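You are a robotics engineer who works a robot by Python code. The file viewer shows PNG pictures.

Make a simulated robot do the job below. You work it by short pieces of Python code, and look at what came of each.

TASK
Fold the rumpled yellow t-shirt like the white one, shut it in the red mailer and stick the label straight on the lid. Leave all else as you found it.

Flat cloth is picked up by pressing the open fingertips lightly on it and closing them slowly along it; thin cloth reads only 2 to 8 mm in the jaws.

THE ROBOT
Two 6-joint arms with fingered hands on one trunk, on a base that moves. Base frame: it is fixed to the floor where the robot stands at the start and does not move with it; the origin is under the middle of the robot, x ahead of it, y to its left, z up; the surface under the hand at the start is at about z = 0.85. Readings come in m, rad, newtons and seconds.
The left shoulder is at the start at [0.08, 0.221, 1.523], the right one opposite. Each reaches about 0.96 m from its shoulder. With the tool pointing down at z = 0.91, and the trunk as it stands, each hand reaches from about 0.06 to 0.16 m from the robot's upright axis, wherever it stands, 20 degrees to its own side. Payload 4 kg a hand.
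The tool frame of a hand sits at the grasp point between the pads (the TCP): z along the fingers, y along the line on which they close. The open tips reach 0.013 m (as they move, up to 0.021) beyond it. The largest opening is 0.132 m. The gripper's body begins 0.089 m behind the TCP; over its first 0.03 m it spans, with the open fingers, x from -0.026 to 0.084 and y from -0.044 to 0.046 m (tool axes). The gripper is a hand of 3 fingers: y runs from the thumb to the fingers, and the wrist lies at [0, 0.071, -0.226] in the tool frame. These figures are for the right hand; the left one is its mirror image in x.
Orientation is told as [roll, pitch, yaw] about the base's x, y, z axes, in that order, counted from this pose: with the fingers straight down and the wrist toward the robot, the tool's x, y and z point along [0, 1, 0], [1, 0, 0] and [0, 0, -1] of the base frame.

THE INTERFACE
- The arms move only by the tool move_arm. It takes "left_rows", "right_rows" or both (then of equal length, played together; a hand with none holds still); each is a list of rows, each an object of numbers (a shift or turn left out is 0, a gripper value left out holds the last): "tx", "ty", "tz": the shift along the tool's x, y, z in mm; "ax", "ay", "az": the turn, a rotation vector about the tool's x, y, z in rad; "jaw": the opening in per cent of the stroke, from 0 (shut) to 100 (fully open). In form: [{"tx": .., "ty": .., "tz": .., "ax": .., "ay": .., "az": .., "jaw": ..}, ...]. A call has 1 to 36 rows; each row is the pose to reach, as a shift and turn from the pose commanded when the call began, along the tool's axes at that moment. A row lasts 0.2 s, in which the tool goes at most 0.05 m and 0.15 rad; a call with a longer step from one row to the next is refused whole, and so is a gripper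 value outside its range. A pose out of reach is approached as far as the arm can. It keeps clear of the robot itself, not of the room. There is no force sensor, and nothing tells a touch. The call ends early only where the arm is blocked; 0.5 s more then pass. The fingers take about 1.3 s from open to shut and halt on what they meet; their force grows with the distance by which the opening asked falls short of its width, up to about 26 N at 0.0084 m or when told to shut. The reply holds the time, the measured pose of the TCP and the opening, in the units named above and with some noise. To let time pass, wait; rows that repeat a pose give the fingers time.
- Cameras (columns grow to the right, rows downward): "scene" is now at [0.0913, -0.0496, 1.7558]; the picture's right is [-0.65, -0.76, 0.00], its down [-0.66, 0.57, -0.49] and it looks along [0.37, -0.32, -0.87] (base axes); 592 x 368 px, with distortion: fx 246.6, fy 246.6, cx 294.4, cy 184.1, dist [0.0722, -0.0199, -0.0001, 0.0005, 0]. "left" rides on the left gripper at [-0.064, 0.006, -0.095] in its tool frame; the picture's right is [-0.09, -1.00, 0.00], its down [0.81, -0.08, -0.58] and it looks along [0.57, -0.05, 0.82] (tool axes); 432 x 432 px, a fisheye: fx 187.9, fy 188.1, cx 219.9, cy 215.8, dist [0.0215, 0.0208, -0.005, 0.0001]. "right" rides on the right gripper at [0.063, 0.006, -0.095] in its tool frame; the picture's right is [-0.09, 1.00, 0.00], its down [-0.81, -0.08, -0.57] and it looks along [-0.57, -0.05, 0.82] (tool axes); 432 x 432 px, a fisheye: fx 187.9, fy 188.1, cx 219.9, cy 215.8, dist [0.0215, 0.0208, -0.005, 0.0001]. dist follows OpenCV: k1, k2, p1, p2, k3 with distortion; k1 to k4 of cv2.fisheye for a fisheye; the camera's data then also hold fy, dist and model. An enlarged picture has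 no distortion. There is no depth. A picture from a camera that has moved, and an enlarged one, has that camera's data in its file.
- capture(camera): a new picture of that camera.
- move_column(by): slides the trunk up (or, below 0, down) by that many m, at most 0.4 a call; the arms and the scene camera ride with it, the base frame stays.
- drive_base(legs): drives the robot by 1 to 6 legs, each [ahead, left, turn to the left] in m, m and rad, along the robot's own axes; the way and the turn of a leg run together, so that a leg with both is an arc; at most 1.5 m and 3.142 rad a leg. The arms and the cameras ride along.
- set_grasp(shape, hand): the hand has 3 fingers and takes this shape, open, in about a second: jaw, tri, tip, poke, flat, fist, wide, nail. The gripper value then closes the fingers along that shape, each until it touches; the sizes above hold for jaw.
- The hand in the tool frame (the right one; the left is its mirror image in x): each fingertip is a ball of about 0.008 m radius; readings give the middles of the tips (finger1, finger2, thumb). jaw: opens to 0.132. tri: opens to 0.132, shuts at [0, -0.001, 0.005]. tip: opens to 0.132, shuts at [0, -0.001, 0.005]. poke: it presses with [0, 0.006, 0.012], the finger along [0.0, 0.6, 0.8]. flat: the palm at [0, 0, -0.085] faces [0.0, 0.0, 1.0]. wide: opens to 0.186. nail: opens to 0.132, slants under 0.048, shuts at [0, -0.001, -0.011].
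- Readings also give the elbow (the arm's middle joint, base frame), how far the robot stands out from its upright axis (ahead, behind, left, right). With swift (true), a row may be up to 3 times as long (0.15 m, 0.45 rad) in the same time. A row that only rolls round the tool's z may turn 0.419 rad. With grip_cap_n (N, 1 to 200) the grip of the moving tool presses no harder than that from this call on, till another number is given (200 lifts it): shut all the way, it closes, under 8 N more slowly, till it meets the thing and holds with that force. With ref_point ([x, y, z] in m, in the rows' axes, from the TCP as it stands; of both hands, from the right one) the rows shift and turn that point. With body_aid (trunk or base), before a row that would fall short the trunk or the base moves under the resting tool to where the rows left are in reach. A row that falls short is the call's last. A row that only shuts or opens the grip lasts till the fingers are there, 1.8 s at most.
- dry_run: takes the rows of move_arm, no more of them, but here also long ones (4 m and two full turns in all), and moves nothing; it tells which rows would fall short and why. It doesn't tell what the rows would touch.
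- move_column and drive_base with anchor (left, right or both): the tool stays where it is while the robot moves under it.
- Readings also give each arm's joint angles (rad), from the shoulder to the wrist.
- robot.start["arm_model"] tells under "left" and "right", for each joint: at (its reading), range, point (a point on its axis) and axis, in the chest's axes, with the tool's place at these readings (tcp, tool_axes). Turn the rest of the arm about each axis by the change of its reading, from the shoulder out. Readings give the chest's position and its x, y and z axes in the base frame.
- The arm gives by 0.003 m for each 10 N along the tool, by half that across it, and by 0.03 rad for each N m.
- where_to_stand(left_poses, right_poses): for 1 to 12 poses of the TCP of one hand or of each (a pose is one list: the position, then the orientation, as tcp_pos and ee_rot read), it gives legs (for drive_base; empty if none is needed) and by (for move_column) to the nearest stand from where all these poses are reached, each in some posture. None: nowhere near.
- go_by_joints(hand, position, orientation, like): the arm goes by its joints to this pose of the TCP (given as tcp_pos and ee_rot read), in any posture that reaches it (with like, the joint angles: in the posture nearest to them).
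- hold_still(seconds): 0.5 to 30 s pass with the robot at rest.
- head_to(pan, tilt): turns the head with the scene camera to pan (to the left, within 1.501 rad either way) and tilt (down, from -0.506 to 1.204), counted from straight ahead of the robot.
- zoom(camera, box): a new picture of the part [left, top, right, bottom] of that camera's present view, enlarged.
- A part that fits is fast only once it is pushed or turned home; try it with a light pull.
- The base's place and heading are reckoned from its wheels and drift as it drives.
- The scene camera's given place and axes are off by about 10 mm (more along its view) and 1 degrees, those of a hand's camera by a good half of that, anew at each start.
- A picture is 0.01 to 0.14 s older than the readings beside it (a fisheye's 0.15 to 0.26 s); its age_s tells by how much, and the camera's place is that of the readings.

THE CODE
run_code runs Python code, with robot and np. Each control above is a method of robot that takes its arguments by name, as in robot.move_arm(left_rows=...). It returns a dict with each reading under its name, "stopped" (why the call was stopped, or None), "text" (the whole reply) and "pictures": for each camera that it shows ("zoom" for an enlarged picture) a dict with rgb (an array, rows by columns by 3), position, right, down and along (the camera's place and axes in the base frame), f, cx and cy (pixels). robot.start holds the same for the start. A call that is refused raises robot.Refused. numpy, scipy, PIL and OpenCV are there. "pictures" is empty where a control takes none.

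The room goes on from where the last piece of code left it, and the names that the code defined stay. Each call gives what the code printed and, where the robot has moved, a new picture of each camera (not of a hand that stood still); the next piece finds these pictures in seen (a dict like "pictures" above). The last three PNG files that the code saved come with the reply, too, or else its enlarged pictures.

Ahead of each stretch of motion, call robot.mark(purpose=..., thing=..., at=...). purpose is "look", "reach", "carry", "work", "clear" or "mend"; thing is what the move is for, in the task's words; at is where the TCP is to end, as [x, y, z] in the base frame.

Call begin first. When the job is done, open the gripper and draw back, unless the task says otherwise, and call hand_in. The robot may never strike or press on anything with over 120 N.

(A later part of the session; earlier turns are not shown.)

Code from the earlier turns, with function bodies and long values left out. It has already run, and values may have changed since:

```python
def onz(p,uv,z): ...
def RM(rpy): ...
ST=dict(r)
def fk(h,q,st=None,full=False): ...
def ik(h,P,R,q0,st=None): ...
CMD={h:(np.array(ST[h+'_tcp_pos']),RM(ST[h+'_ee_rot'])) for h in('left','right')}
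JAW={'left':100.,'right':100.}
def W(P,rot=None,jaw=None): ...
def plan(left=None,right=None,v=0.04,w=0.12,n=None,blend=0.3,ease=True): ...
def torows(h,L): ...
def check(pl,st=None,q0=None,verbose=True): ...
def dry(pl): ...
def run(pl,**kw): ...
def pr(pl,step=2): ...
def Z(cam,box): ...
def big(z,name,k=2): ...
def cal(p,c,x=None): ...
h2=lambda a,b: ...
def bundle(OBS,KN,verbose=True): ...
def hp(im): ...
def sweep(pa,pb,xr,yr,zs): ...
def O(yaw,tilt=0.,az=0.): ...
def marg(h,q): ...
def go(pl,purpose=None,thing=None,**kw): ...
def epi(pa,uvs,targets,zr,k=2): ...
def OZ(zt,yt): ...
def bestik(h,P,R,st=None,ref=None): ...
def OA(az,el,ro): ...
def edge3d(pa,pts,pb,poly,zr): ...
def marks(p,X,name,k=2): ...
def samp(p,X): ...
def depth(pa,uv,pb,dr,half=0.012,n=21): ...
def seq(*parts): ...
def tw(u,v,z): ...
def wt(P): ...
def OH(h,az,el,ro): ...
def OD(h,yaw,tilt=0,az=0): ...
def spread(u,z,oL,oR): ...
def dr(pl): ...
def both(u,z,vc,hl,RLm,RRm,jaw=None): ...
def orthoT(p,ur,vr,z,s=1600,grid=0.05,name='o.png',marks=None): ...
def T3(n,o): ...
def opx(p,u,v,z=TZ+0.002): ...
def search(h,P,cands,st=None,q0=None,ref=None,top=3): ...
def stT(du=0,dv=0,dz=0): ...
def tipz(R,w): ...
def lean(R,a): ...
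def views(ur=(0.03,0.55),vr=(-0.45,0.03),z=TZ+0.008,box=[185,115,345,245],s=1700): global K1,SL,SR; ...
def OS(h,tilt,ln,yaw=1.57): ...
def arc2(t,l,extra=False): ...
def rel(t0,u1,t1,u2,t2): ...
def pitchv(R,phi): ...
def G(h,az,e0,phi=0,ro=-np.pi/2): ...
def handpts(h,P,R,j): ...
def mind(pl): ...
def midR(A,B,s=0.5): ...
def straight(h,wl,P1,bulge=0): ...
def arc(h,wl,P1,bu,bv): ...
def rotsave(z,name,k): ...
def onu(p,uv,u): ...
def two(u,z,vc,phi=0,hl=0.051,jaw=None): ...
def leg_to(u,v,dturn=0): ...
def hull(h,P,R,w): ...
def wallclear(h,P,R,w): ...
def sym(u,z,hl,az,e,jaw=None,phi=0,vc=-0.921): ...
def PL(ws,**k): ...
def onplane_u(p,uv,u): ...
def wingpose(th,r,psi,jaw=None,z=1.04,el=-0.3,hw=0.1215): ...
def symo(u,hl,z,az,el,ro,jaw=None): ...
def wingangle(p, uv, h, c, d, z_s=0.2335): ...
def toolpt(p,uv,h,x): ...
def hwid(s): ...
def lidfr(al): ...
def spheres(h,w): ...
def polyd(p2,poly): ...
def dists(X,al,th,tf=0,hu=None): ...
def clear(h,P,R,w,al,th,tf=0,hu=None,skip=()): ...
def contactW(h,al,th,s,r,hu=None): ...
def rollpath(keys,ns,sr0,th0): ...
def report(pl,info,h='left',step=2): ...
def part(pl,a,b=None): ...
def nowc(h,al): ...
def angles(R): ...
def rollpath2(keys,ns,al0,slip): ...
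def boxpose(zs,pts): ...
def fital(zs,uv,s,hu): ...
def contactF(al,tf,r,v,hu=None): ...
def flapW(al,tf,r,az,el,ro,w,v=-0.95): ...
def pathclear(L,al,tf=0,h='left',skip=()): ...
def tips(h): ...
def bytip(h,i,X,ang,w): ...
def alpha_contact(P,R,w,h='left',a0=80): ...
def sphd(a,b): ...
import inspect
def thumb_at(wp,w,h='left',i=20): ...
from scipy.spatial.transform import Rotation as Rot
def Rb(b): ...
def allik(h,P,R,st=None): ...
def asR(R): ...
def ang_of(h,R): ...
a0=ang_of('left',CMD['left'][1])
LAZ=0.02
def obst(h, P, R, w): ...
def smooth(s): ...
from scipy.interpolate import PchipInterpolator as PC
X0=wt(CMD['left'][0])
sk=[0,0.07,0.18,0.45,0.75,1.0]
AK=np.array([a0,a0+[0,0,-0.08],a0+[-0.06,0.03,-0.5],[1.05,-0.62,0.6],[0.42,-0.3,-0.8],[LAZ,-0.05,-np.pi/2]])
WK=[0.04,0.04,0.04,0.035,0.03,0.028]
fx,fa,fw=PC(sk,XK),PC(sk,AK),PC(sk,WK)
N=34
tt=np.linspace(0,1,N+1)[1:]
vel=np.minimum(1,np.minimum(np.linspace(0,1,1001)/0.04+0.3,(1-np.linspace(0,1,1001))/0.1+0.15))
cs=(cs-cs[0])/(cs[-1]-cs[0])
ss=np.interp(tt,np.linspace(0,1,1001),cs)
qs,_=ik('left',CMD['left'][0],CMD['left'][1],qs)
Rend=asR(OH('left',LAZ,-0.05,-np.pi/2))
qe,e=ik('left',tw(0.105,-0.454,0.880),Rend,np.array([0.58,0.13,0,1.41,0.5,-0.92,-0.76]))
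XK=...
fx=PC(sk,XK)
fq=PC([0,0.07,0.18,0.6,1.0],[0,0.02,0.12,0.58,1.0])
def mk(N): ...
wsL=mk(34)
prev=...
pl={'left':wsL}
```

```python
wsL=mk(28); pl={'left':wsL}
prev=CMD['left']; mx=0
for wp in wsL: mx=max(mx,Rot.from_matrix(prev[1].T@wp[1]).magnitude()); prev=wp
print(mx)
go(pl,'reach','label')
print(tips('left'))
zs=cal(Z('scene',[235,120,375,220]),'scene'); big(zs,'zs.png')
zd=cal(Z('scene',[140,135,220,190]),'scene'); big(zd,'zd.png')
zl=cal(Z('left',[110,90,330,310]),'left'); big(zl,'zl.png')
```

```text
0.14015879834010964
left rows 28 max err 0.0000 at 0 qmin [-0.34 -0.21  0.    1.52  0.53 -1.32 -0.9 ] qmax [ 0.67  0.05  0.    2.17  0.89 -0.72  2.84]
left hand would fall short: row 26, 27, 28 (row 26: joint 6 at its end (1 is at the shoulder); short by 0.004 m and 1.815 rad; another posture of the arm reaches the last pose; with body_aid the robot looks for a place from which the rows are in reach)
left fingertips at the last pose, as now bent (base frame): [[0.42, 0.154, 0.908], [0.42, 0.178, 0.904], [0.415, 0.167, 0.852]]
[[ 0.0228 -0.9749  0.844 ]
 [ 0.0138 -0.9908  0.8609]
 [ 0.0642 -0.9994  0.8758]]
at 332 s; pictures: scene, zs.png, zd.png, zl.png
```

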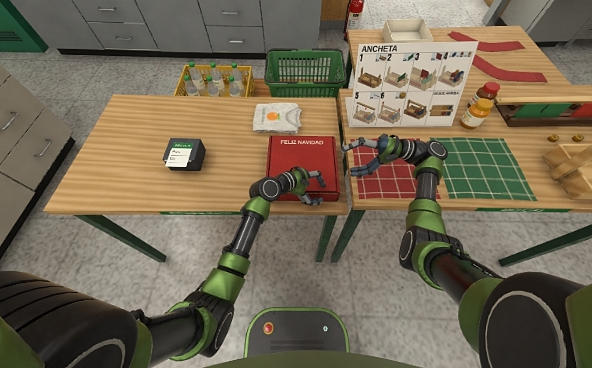

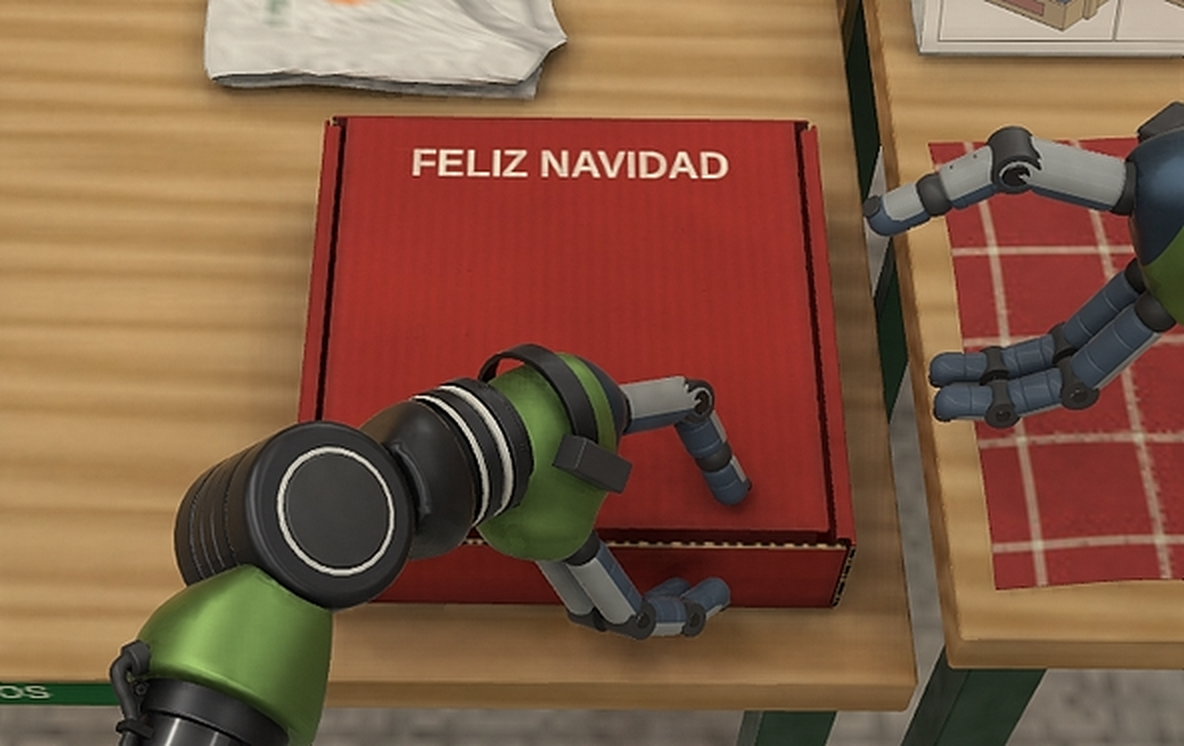

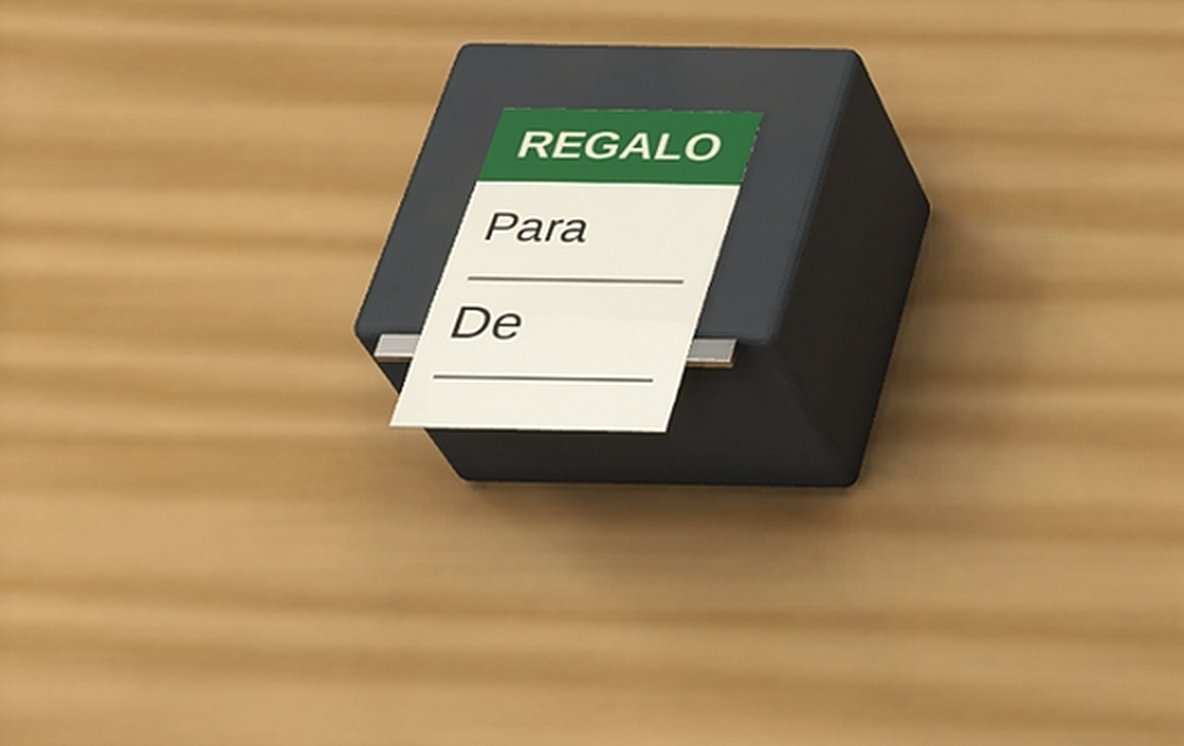

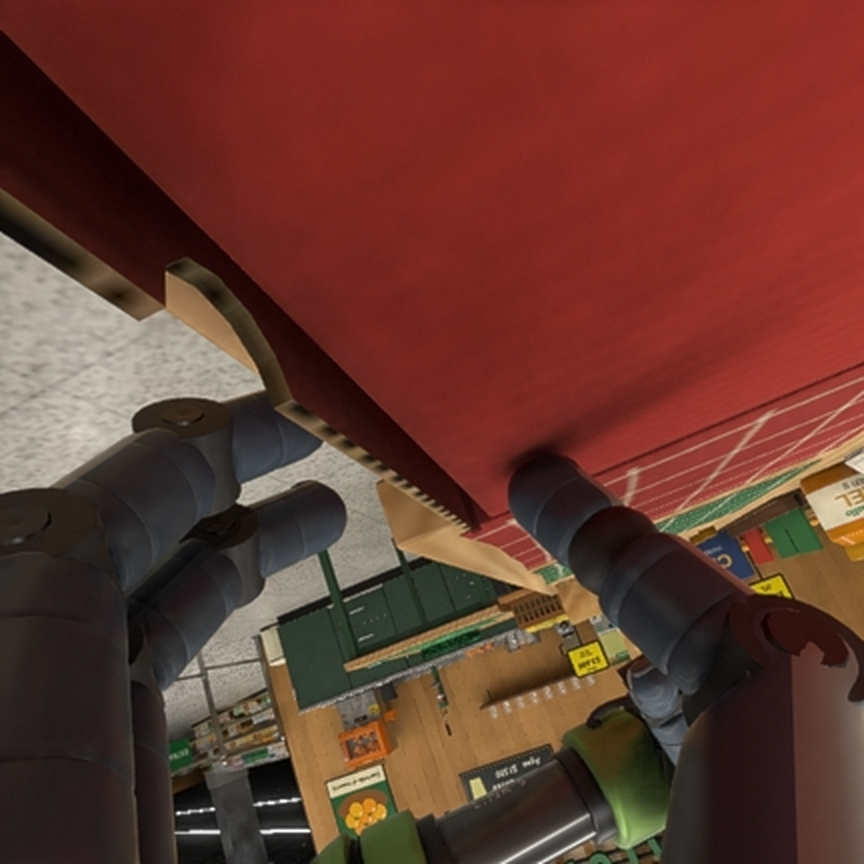

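```python
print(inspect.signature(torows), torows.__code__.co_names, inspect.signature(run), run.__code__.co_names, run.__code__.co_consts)
rows=torows('left',wsL)
print(np.round([[r['ax'],r['ay'],r['az']] for r in rows[-6:]],2))
_torows=torows
def torows(*a,**k):
    rows=_torows(*a,**k); prev=np.zeros(3)
    for r in rows:
        v=np.array([r.get('ax',0),r.get('ay',0),r.get('az',0)]); n=np.linalg.norm(v)
        if n>2:
            v2=v*(n-2*np.pi)/n
            if np.linalg.norm(v2-prev)<np.linalg.norm(v-prev): v=v2
        r['ax'],r['ay'],r['az']=map(float,v); prev=v
    return rows
rows=torows('left',wsL)
print(np.round([[r['ax'],r['ay'],r['az']] for r in rows[-6:]],2))
print(robot.dry_run(left_rows=rows)['text'][:600])
```

```text
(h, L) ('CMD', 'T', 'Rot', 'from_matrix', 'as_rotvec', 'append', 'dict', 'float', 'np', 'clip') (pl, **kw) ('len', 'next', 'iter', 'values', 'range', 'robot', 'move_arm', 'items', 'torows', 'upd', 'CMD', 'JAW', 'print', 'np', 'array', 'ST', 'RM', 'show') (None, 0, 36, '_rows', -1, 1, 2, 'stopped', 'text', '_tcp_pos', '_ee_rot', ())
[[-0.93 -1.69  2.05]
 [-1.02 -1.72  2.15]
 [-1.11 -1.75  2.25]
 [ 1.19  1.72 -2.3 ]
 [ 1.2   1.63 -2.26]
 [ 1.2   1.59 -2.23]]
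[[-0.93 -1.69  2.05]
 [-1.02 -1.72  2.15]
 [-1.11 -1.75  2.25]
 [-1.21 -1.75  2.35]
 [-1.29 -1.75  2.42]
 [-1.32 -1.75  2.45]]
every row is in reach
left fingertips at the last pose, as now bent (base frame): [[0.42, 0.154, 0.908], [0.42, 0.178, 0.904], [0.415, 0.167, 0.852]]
at 332 s; pictures: scene
```

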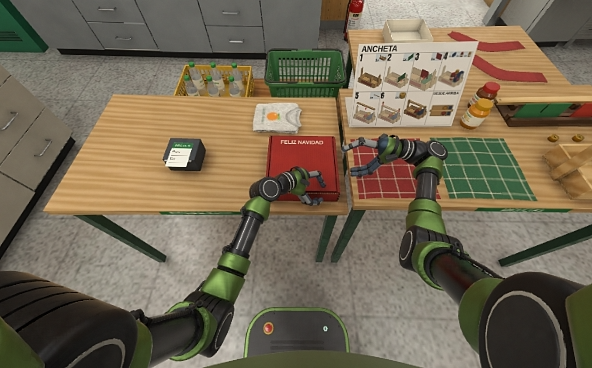

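```python
go(pl,'reach','label')
print(tips('left'))
zs=cal(Z('scene',[235,120,375,220]),'scene'); big(zs,'zs.png')
zd=cal(Z('scene',[140,135,220,190]),'scene'); big(zd,'zd.png')
zl=cal(Z('left',[110,90,330,310]),'left'); big(zl,'zl.png')
```

```text
left rows 28 max err 0.0000 at 0 qmin [-0.34 -0.21  0.    1.52  0.53 -1.32 -0.9 ] qmax [ 0.67  0.05  0.    2.17  0.89 -0.72  2.84]
t 338.0 stopped None base [-0.2261, -0.2362, -0.078] chest z 1.3834
  left [0.4132, 0.1663, 0.879] [-0.054, -1.521, -0.046] w 0.0291 q [0.672, 0.009, 0.0, 1.534, 0.62, -0.946, -0.906]
  right [0.3539, -0.4526, 0.9791] [-0.475, 1.098, -2.126] w 0.0871 q [0.346, 0.456, 0.0, 1.063, 1.831, -1.82, 1.799]
[[ 0.111  -0.4673  0.902 ]
 [ 0.1111 -0.4443  0.9014]
 [ 0.1081 -0.4558  0.8555]]
at 338 s; pictures: scene, left, zs.png, zd.png, zl.png
```

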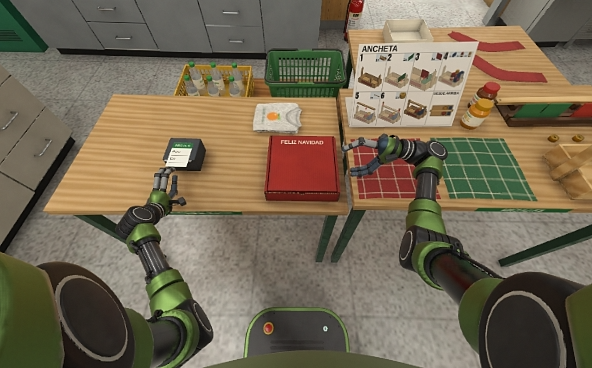

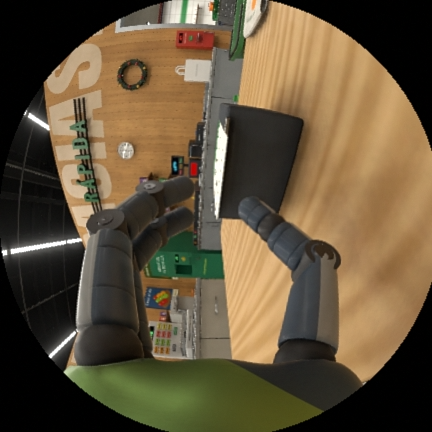

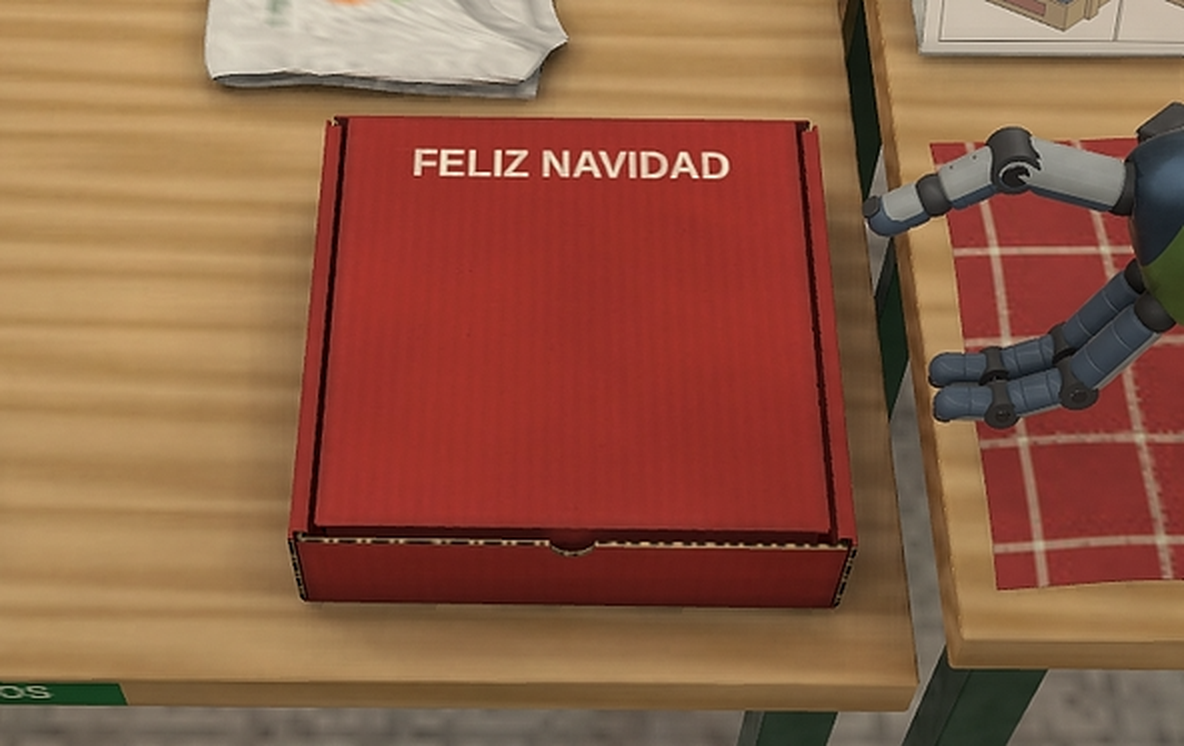

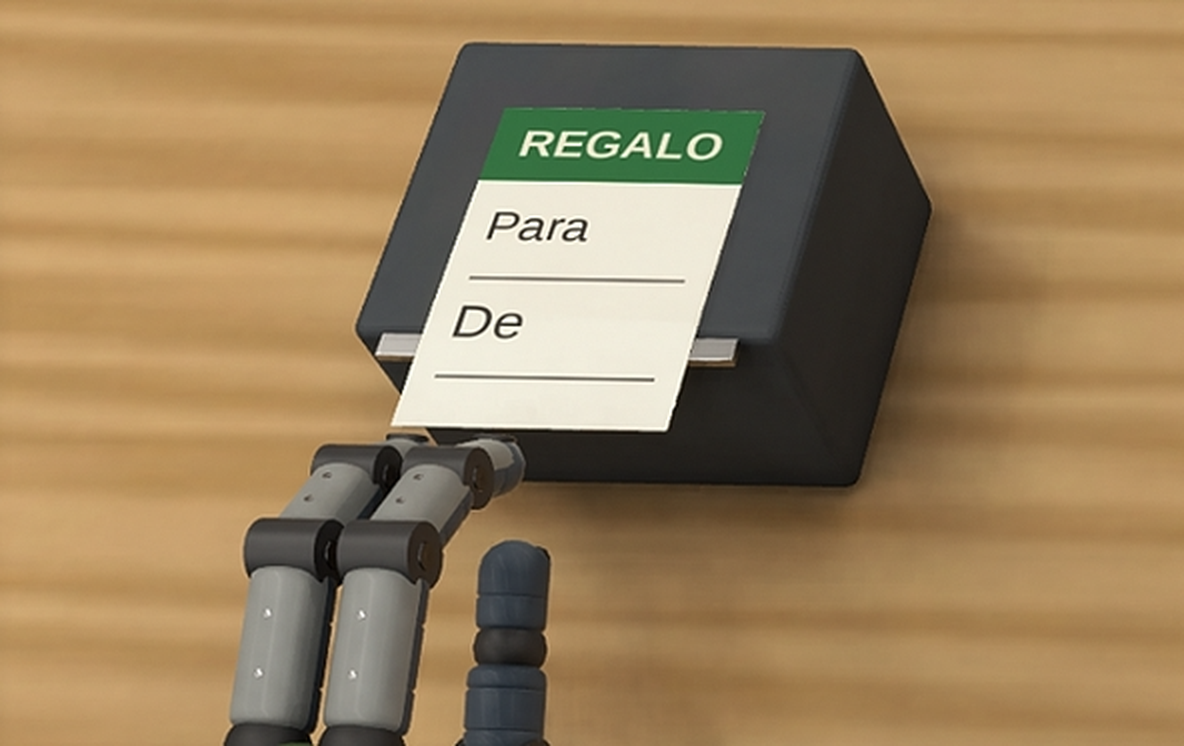

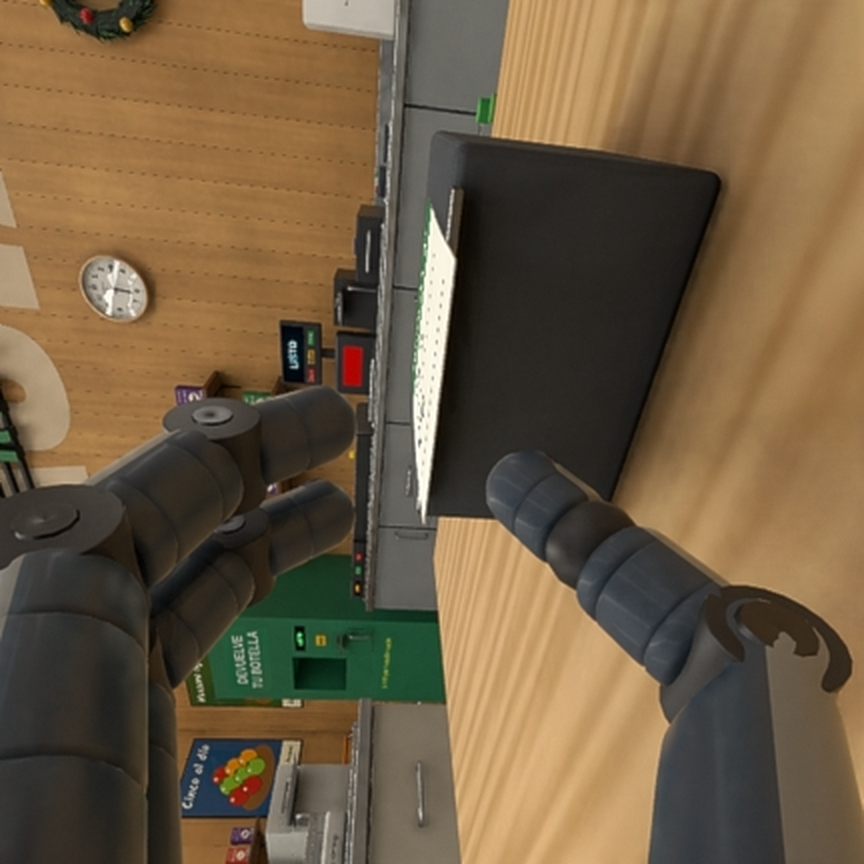

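```python
T3('BR',[(zd,(668/2,431/2)),(zl,(456/2,259/2))])
T3('BL',[(zd,(391/2,425/2)),(zl,(423/2,523/2))])
T3('TR',[(zd,(765/2,112/2)),(zl,(429/2,204/2))])
T3('barR',[(zd,(735/2,361/2)),(zl,(458/2,188/2))])
T3('thumb',[(zd,(513/2,572/2)),(zl,(524/2,488/2))])
LIDc={k:wt(onz(zs,(x/2,y/2),0.868))[0] for k,(x,y) in dict(TL=(348,118),TR=(795,122),BR=(829,531),BL=(316,526)).items()}
for k,v_ in LIDc.items(): print(k,np.round(v_,4))
print('centre',np.mean(list(LIDc.values()),0))
a=LIDc['TL']-LIDc['BL']; b=LIDc['TR']-LIDc['BR']; c=LIDc['BL']-LIDc['BR']; d=LIDc['TL']-LIDc['TR']
print(np.degrees([np.arctan2(a[1],a[0]),np.arctan2(b[1],b[0]),np.arctan2(-c[0],c[1]),np.arctan2(-d[0],d[1])]))
print('text bottom',wt(onz(zs,(570/2,179/2),0.868)))
L={k:wt(onz(zd,(x/2,y/2),0.876))[0] for k,(x,y) in dict(TL=(505,108),TR=(765,112),BR=(668,431),BL=(391,425)).items()}
for k,v_ in L.items(): print(k,np.round(v_,4))
a=L['TL']-L['BL']; b=L['TR']-L['BR']; c=L['BL']-L['BR']; d=L['TL']-L['TR']
print(np.degrees([np.arctan2(a[1],a[0]),np.arctan2(b[1],b[0]),np.arctan2(-c[0],c[1]),np.arctan2(-d[0],d[1])]))
```

```text
BR [ 0.1464 -0.4928  0.8733] [0.0013 0.0013]
BL [ 0.149  -0.4141  0.8734] [0.0005 0.0005]
TR [ 0.2618 -0.4936  0.8736] [0.0007 0.0007]
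barR [ 0.171  -0.5057  0.8723] [0.0015 0.0015]
thumb [ 0.1127 -0.4506  0.8547] [0.0012 0.0012]
TL [ 0.3068 -0.8027  0.868 ]
TR [ 0.303  -1.0482  0.868 ]
BR [ 0.0437 -1.0453  0.868 ]
BL [ 0.0464 -0.8015  0.868 ]
centre [ 0.175  -0.9244  0.868 ]
[-0.2662 -0.657  -0.6333 -0.8868]
text bottom [[ 0.2625 -0.9246  0.868 ]]
TL [ 0.2617 -0.4169  0.876 ]
TR [ 0.2599 -0.4942  0.876 ]
BR [ 0.1447 -0.4928  0.876 ]
BL [ 0.1469 -0.4153  0.876 ]
[-0.7909 -0.7038 -1.581  -1.3116]
at 338 s; pictures: none, as the robot has not moved
```

```python
tp=[tw(*t) for t in tips('left')]
marks(zd,tp,'m1.png'); marks(zl,tp,'m2.png')
```

```text
at 338 s; pictures: m1.png, m2.png
```

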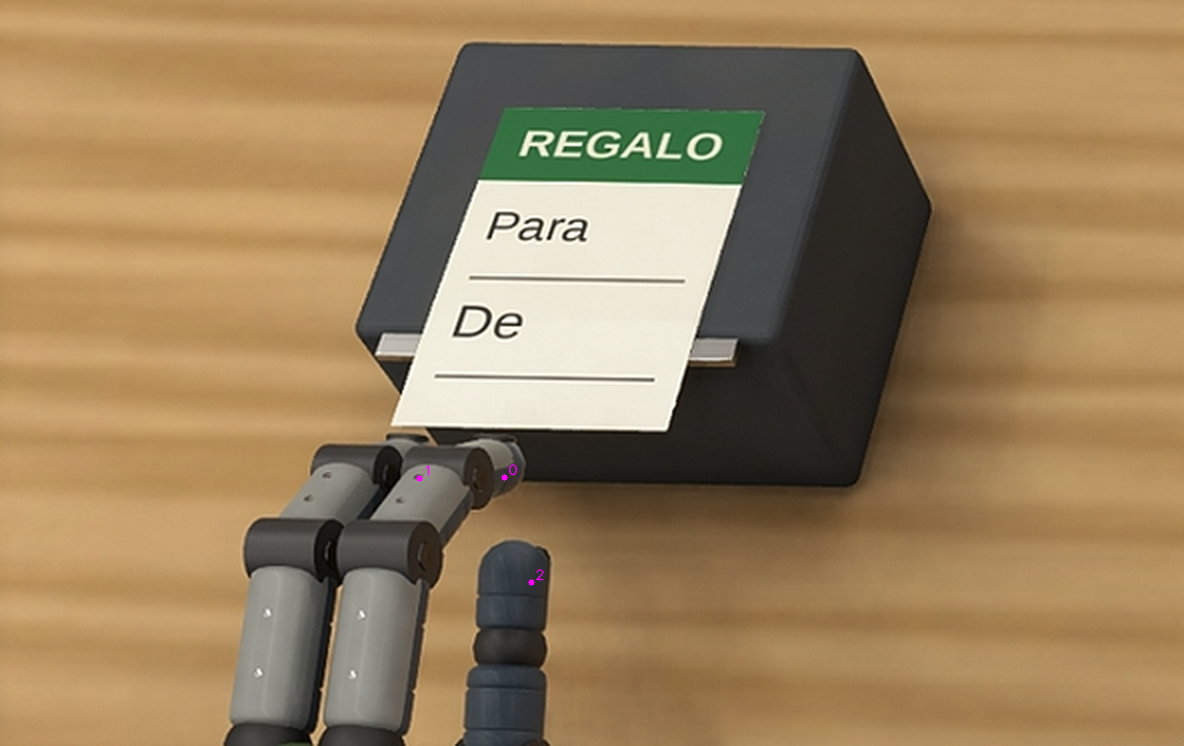

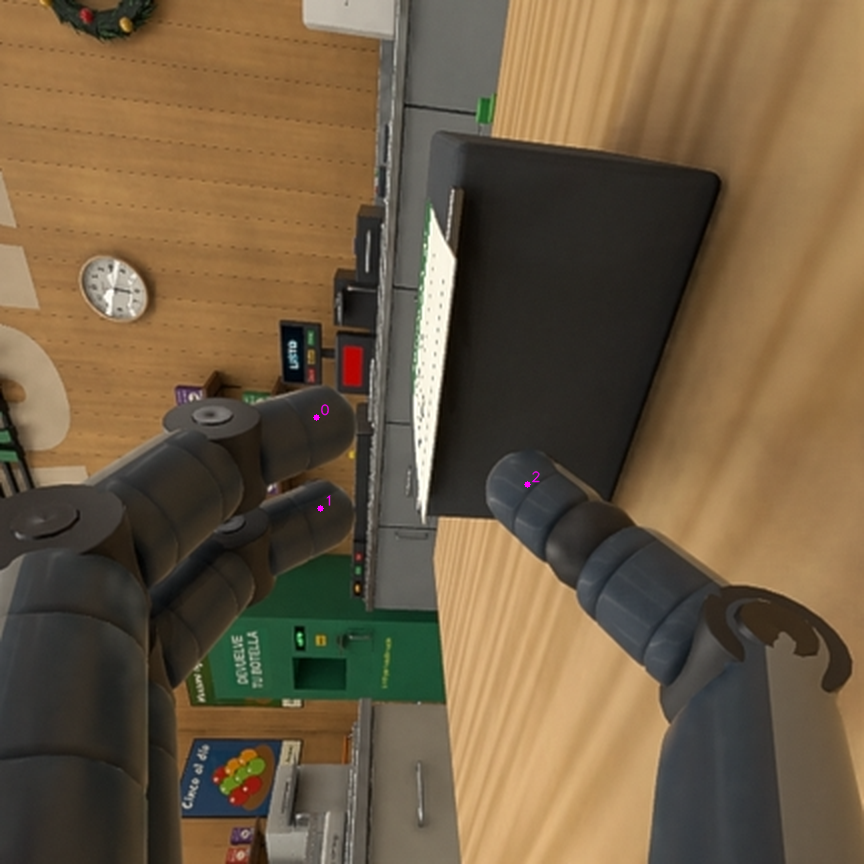

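```python
Rg=asR(OH('left',0.015,-0.03,-np.pi/2))
GP=np.array([0.1525,-0.457,0.8753])
pl=plan(left=[W(tw(0.125,-0.456,0.8765),Rg,0.024/0.00132),W(tw(*GP),Rg,0.018/0.00132)],v=0.014)
pl['left'].append(W(tw(*GP),Rg,0.0))
print(len(pl['left']), obst('left',tw(*GP),Rg,0.02))
go(pl,'reach','label',grip_cap_n=12)
print(tips('left'))
zd=cal(Z('scene',[140,135,220,190]),'scene'); big(zd,'zd.png')
zl=cal(Z('left',[110,70,330,290]),'left'); big(zl,'zl.png')
```

```text
7 {'table': (np.float64(0.0185), 'th'), 'mailer': (np.float64(0.244), 'cam'), 'disp': (np.float64(0.005), 'th0'), 'tab2': (np.float64(0.5674), 'cam')}
left rows 7 max err 0.0000 at 5 qmin [ 0.59  0.02  0.    1.38  0.6  -0.94 -0.89] qmax [ 0.66  0.12  0.    1.52  0.61 -0.85 -0.86]
t 341.0 stopped None base [-0.2261, -0.2362, -0.078] chest z 1.3834
  left [0.4613, 0.1608, 0.875] [-0.041, -1.544, -0.06] w 0.0 q [0.595, 0.112, 0.0, 1.388, 0.613, -0.855, -0.869]
  right [0.3541, -0.4527, 0.979] [-0.475, 1.098, -2.126] w 0.0871 q [0.346, 0.456, 0.0, 1.063, 1.831, -1.82, 1.799]
[[ 0.1586 -0.4696  0.8812]
 [ 0.159  -0.4456  0.8811]
 [ 0.1563 -0.4571  0.8689]]
at 341 s; pictures: scene, left, zd.png, zl.png
```

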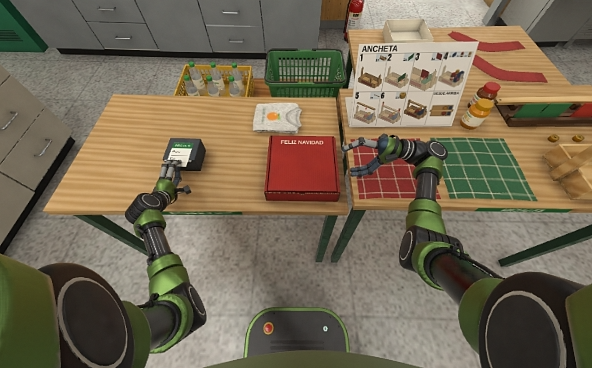

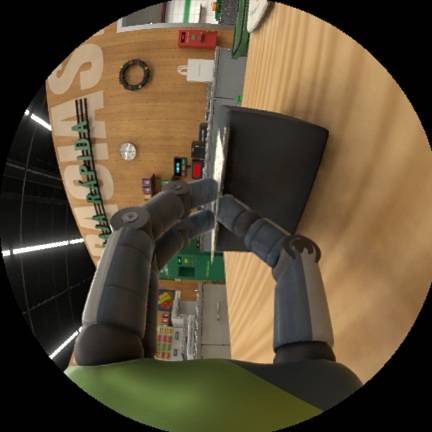

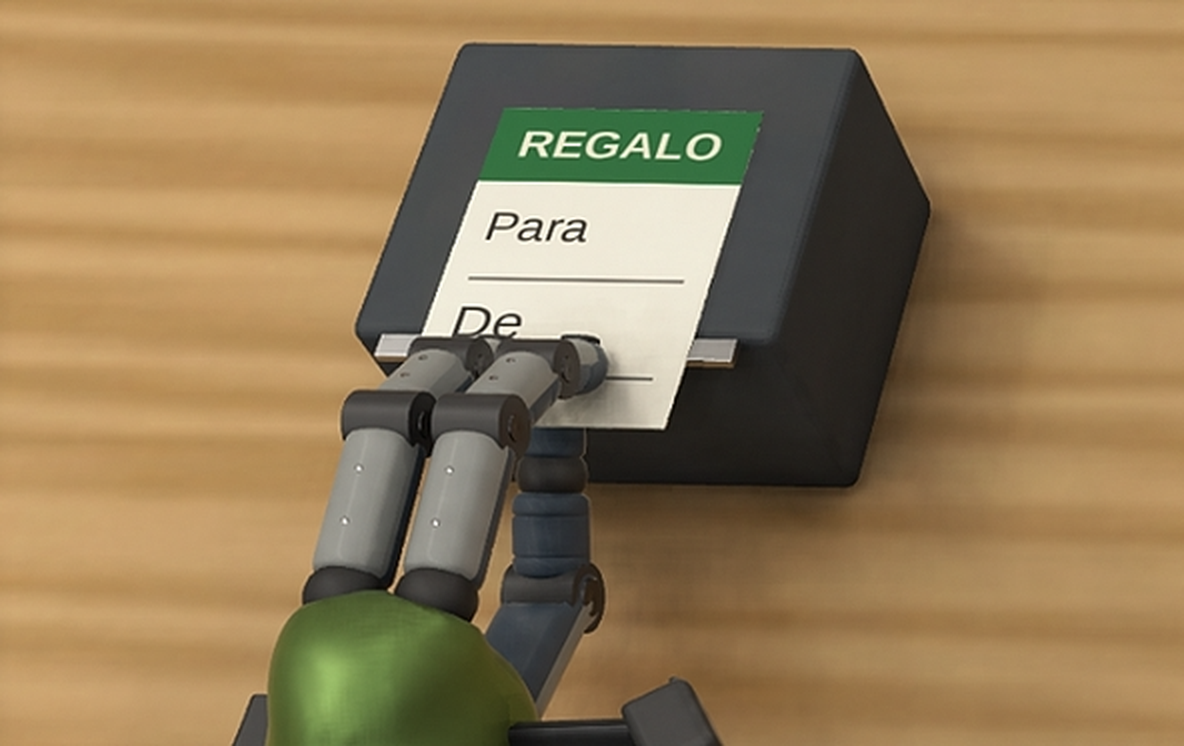

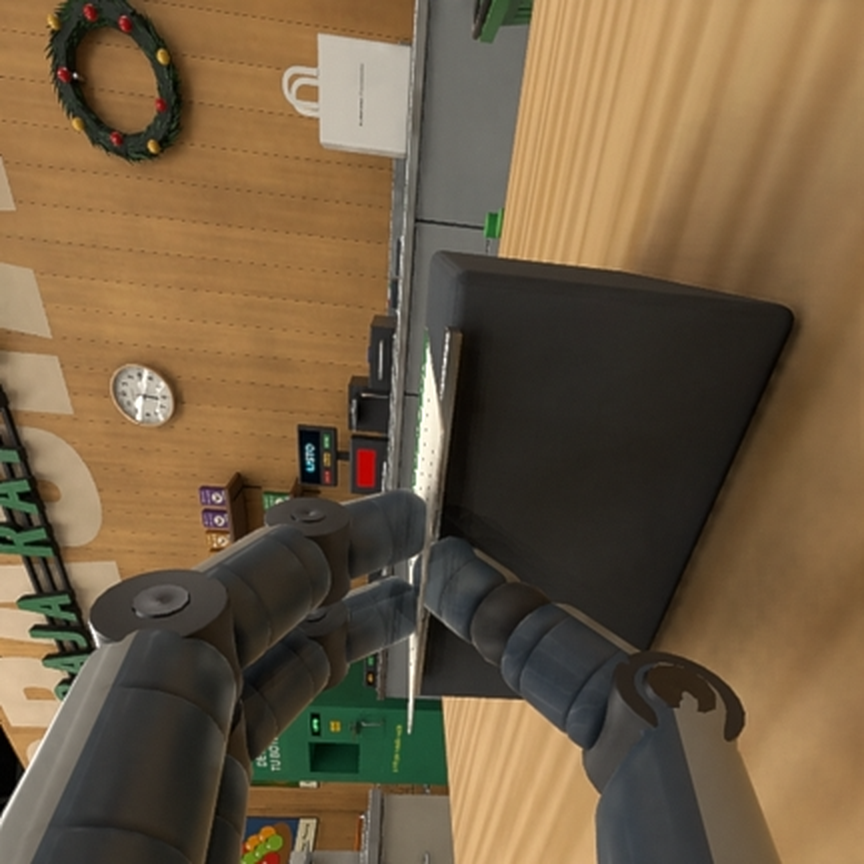

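```python
def Rl(e,az=0.015): return asR(OH('left',az,-e,-np.pi/2))
def gripW(X,e,az=0.015,w=0.0):
    R=Rl(e,az); return W(tw(*X)-R@np.array([0,0,0.005]),R,w/0.00132)
G0=wt(tw(*GP)+Rg@np.array([0,0,0.005])); print(G0)
pl=plan(left=[gripW(G0+[0.001,0,0.008],0.13),gripW(G0+[0.005,0,0.02],0.3),gripW(G0+[0.012,0,0.036],0.42)],v=0.007,w=0.07)
print(len(pl['left']))
go(pl,'work','label')
print(tips('left'))
zd=cal(Z('scene',[140,130,220,185]),'scene'); big(zd,'zd.png')
zl=cal(Z('left',[110,70,330,290]),'left'); big(zl,'zl.png')
zr=cal(Z('right',[148,66,208,126]),'right'); big(zr,'zr.png')
```

```text
[ 0.1575 -0.4571  0.8752]
9
left rows 9 max err 0.0000 at 8 qmin [ 0.52  0.12  0.    1.4   0.23 -1.41 -0.84] qmax [ 0.59  0.24  0.    1.56  0.58 -0.87 -0.53]
t 343.9 stopped None base [-0.2261, -0.2362, -0.078] chest z 1.3834
  left [0.4739, 0.1583, 0.9134] [-0.001, -1.152, -0.098] w 0.0 q [0.524, 0.237, 0.0, 1.569, 0.232, -1.412, -0.534]
  right [0.354, -0.4526, 0.979] [-0.475, 1.098, -2.126] w 0.0871 q [0.347, 0.456, 0.0, 1.065, 1.833, -1.82, 1.799]
[[ 0.1727 -0.4712  0.9156]
 [ 0.1723 -0.4475  0.918 ]
 [ 0.1662 -0.4581  0.9056]]
at 344 s; pictures: scene, left, zd.png, zl.png, zr.png
```

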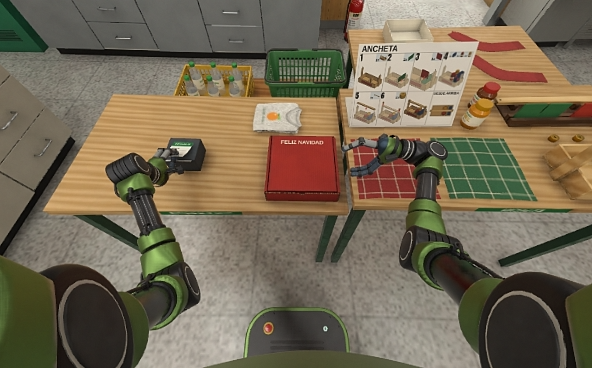

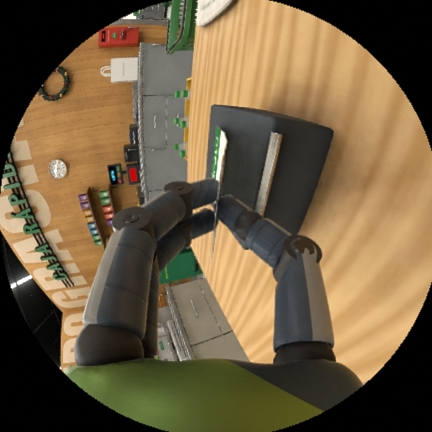

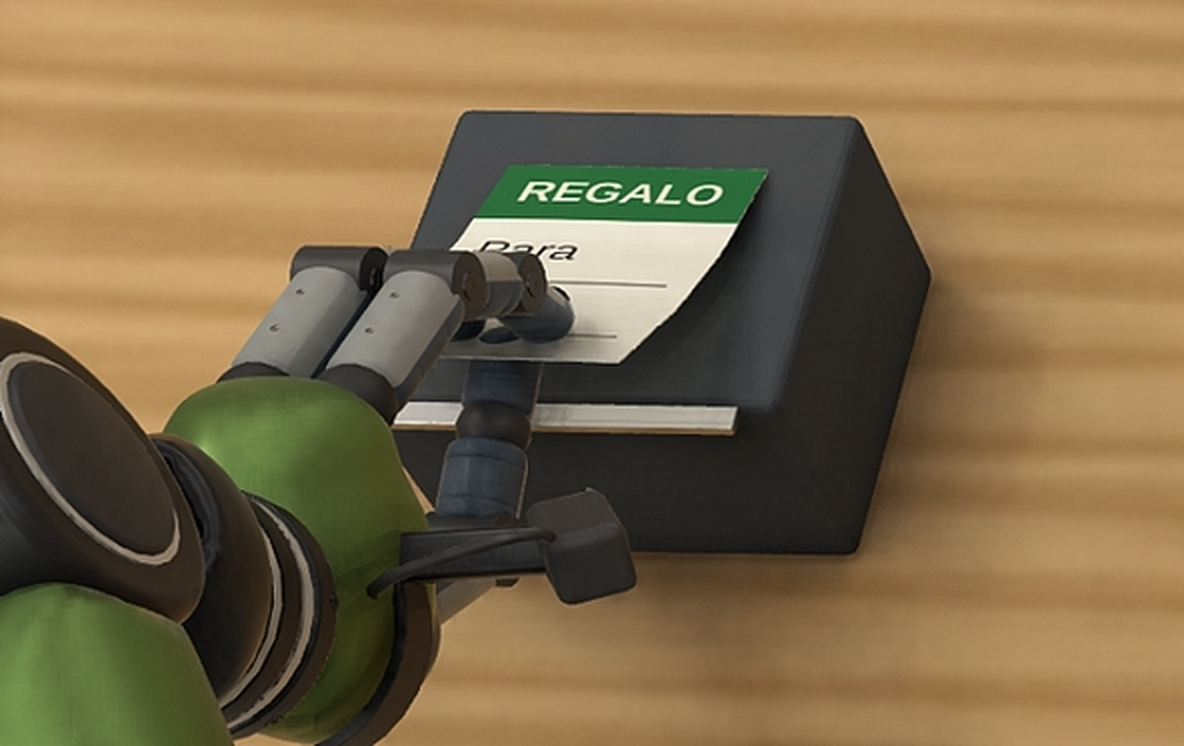

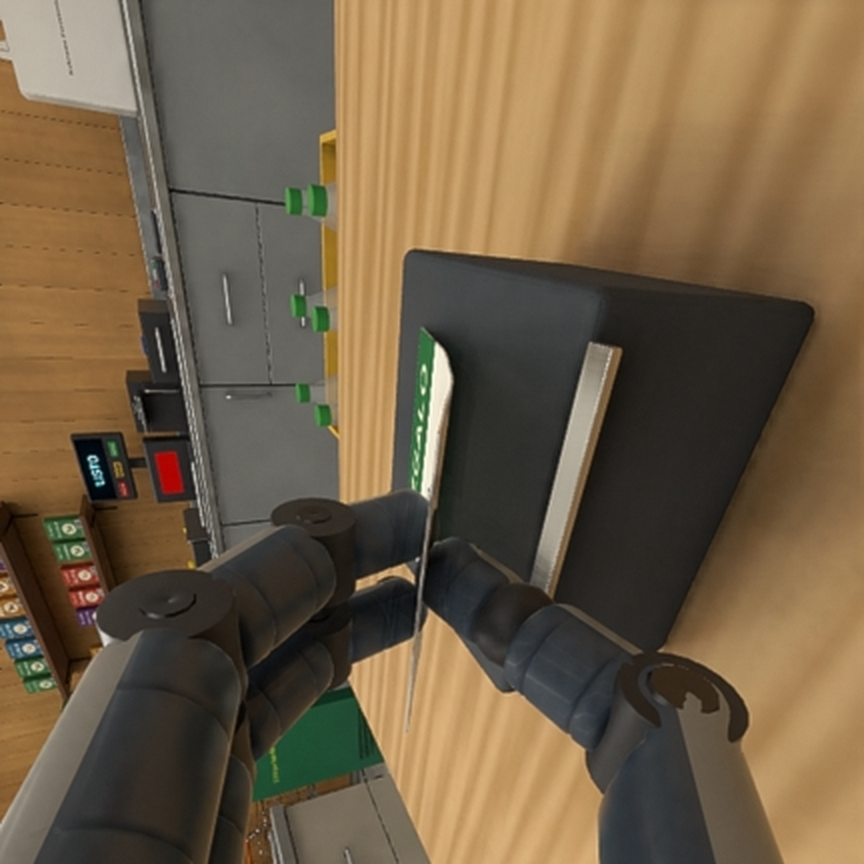

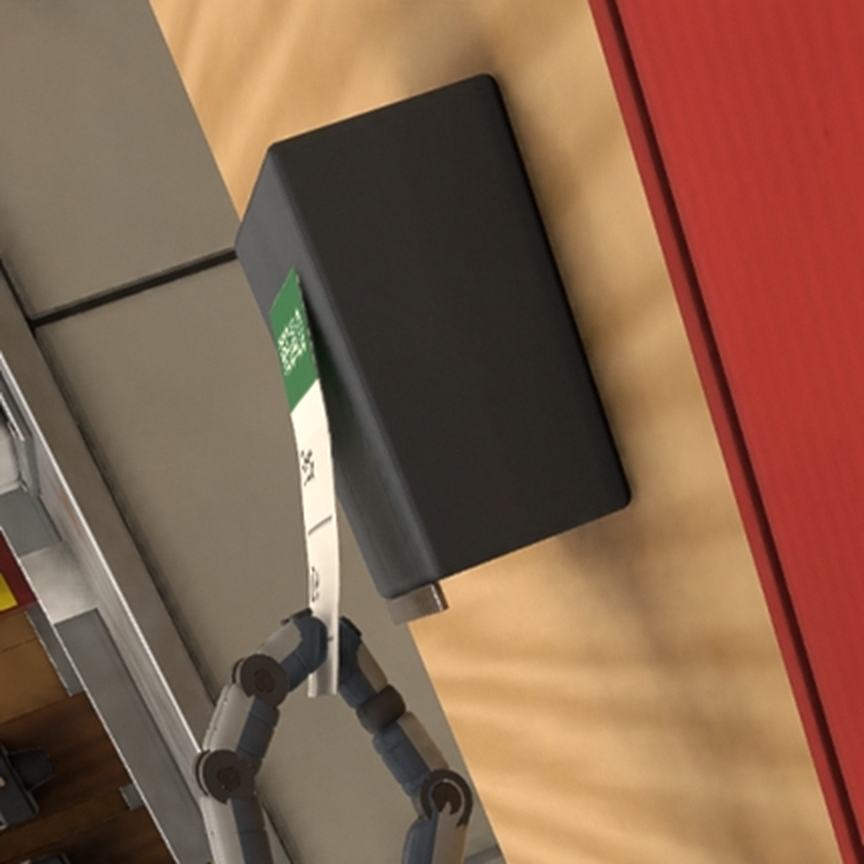

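```python
Ra=RM(np.array(ST['left_ee_rot'])); print(np.round(Rot.from_matrix(CMD['left'][1].T@Ra).as_rotvec(),4))
print(ang_of('right',CMD['right'][1]))
VL=-0.9235
gl=[gripW([0.172,-0.457,0.94],0.42),gripW([0.165,-0.50,0.965],0.40),gripW([0.15,-0.70,0.97],0.38),gripW([0.142,-0.88,0.965],0.40),gripW([0.142,VL,0.955],0.42,az=0.012)]
RA=(1.5,-0.6,np.pi/2); WR=0.06
def rpress(X,ang=RA,w=WR):
    R=asR(OH('right',*ang)); S=spheres('right',w); c=(S[0][1]+S[10][1])/2
    return W(tw(*X)-R@c,R,w/0.00132)
end=rpress([0.212,-1.0,0.915]); st_=W(CMD['right'][0],CMD['right'][1],JAW['right'])
def lerpW(a,b,s): return W(a[0]+(b[0]-a[0])*s,midR(a[1],b[1],s),a[2]+(b[2]-a[2])*s)
gr=[st_,st_,lerpW(st_,end,0.35),lerpW(st_,end,0.85),end]
pl=plan(left=gl,right=gr,v=0.03,w=0.1)
print(len(pl['left'])); Q=check(pl); print(dr(pl)); print(mind(pl))
for h in pl:
    print(h,{b:min(float(obst(h,w_[0],w_[1],w_[2]*0.00132)[b][0]) for w_ in pl[h]) for b in ('table','mailer','disp','tab2')})
fin=rpress([0.212,VL,0.876]); print(obst('right',fin[0],fin[1],WR)); print(allik('right',fin[0],fin[1]))
for nm,c,r in spheres('right',WR):
    X=wt(fin[0]+fin[1]@c); print(nm,np.round(X,3),round(X[2]-r,4),end=' | ')
```

```text
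[-0.0012 -0.0037  0.0012]
[ 1.62   -0.42   -4.4832]
19
left rows 19 max err 0.0000 at 14 qmin [-0.55  0.05  0.    1.57 -0.23 -1.55 -0.52] qmax [ 0.52  0.25  0.    1.96  0.23 -1.43  0.5 ]
right rows 19 max err 0.0001 at 18 qmin [ 0.13  0.46  0.    0.21  1.64 -1.82  1.16] qmax [ 0.34  0.94  0.    1.05  1.83 -1.66  1.79]
every row is in reach
left 
[0.528, 0.522, 0.499, 0.471, 0.437, 0.404, 0.371, 0.338, 0.307, 0.276, 0.245, 0.216, 0.191, 0.171, 0.137, 0.105, 0.081, 0.072, 0.072]
left {'table': 0.0895, 'mailer': 0.0589, 'disp': 0.0271, 'tab2': 0.1735}
right {'table': 0.105, 'mailer': 0.038, 'disp': 0.4428, 'tab2': 0.0678}
{'table': (np.float64(0.066), 'fcam0'), 'mailer': (np.float64(-0.001), 'fin0'), 'disp': (np.float64(0.3601), 'th0'), 'tab2': (np.float64(0.0662), 'wrist')}
[]
fin0 [ 0.2   -0.923  0.876] 0.868 | fin [ 0.2   -0.93   0.878] 0.8688 | fin [ 0.199 -0.937  0.879] 0.8705 | fin [ 0.198 -0.945  0.881] 0.8722 | fin [ 0.198 -0.954  0.884] 0.8731 | fin [ 0.197 -0.964  0.887] 0.8759 | fin [ 0.196 -0.974  0.89 ] 0.8787 | fin [ 0.196 -0.981  0.905] 0.8939 | fin [ 0.195 -0.988  0.92 ] 0.9086 | fin [ 0.195 -0.995  0.934] 0.9233 | fcam0 [ 0.224 -0.924  0.876] 0.868 | fcam [ 0.223 -0.932  0.878] 0.8688 | fcam [ 0.223 -0.939  0.879] 0.8705 | fcam [ 0.222 -0.946  0.881] 0.8722 | fcam [ 0.222 -0.956  0.884] 0.8731 | fcam [ 0.221 -0.966  0.887] 0.8759 | fcam [ 0.22  -0.975  0.89 ] 0.8787 | fcam [ 0.22  -0.983  0.905] 0.8939 | fcam [ 0.219 -0.99   0.92 ] 0.9086 | fcam [ 0.219 -0.997  0.934] 0.9233 | th0 [ 0.215 -0.881  0.939] 0.9307 | th [ 0.215 -0.885  0.945] 0.936 | th [ 0.214 -0.889  0.951] 0.9422 | th [ 0.214 -0.893  0.957] 0.9483 | th [ 0.214 -0.9    0.966] 0.9545 | th [ 0.213 -0.906  0.973] 0.9625 | th [ 0.213 -0.912  0.981] 0.9705 | th [ 0.212 -0.929  0.983] 0.9718 | th [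 0.21  -0.945  0.984] 0.9731 | th [ 0.209 -0.961  0.985] 0.9745 | palm [ 0.207 -0.99   0.986] 0.9548 | palm [ 0.206 -1.007  0.961] 0.93 | ring [ 0.204 -1.036  0.985] 0.938 | wrist [ 0.197 -1.132  0.979] 0.9192 | cam [ 0.277 -0.999  0.963] 0.9448 | cam [ 0.256 -1.016  0.976] 0.9638 |
at 344 s; pictures: scene
```

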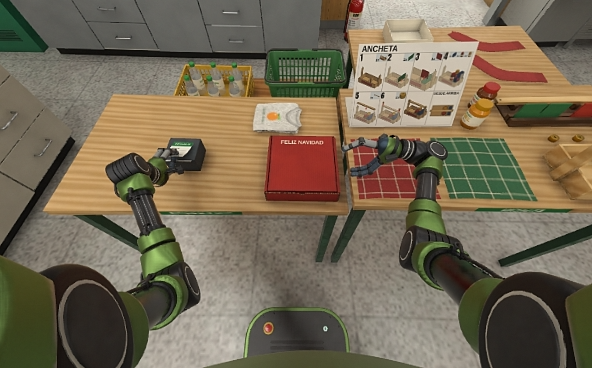

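```python
qr=np.array(ST['right_joint angles'])
lay=gripW([0.14,VL,0.915],0.5)
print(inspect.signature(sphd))
for az in (1.4,1.2,1.0,0.8):
  for el in (-0.7,-0.9,-1.1):
    fin=rpress([0.213,VL,0.876],(az,el,np.pi/2),0.05)
    q,e=ik('right',fin[0],fin[1],qr)
    print(az,el,np.round(q,2),round(e,4),mind({'left':[lay],'right':[fin]}))
```

```text
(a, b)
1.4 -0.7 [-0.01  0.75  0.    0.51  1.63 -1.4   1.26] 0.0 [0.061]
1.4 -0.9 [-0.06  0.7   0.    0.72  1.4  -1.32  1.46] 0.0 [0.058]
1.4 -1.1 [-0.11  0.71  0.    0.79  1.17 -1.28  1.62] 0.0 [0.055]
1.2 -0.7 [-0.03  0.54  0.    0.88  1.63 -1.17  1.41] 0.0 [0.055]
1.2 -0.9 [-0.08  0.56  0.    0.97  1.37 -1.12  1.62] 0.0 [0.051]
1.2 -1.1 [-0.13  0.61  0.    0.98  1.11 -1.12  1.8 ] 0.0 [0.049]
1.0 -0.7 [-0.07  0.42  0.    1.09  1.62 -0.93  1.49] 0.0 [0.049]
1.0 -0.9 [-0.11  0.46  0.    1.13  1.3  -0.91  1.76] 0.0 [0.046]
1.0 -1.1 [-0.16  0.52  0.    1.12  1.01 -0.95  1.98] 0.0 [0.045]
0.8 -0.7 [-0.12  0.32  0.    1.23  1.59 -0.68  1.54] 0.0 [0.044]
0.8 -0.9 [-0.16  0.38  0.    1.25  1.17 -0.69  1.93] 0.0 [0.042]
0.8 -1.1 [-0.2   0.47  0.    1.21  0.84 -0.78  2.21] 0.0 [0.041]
at 344 s; pictures: none, as the robot has not moved
```

```python
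RA=(1.35,-0.85,np.pi/2); WR=0.05
end=rpress([0.213,-1.01,0.915],RA,WR)
gr=[st_,st_,lerpW(st_,end,0.35),lerpW(st_,end,0.85),end]
pl=plan(left=gl,right=gr,v=0.03,w=0.1)
print(mind(pl)[-3:])
print({b:min(float(obst('right',w_[0],w_[1],w_[2]*0.00132)[b][0]) for w_ in pl['right']) for b in ('mailer','tab2')})
go(pl,'carry','label')
print(tips('left'))
zs=cal(Z('scene',[255,125,355,205]),'scene'); big(zs,'zs.png')
zl=cal(Z('left',[130,60,350,280]),'left'); big(zl,'zl.png')
```

```text
[0.088, 0.081, 0.08]
{'mailer': 0.038, 'tab2': 0.0681}
left rows 19 max err 0.0000 at 14 qmin [-0.55  0.05  0.    1.57 -0.23 -1.55 -0.52] qmax [ 0.52  0.25  0.    1.96  0.23 -1.43  0.5 ]
right rows 19 max err 0.0000 at 14 qmin [ 0.1   0.46  0.    0.92  1.42 -1.82  1.58] qmax [ 0.34  0.64  0.    1.05  1.83 -1.45  1.79]
t 348.4 stopped None base [-0.2261, -0.2362, -0.078] chest z 1.3844
  left [0.4081, -0.3043, 0.9582] [0.003, -1.152, -0.102] w 0.0 q [-0.557, 0.197, 0.0, 1.756, -0.227, -1.553, 0.494]
  right [0.4824, -0.3743, 0.9409] [-0.002, 0.727, -1.875] w 0.0509 q [0.098, 0.62, 0.0, 0.953, 1.422, -1.449, 1.59]
[[ 0.144  -0.9376  0.9604]
 [ 0.1442 -0.9133  0.9616]
 [ 0.1376 -0.9245  0.9504]]
at 348 s; pictures: scene, right, left, zs.png, zl.png
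```

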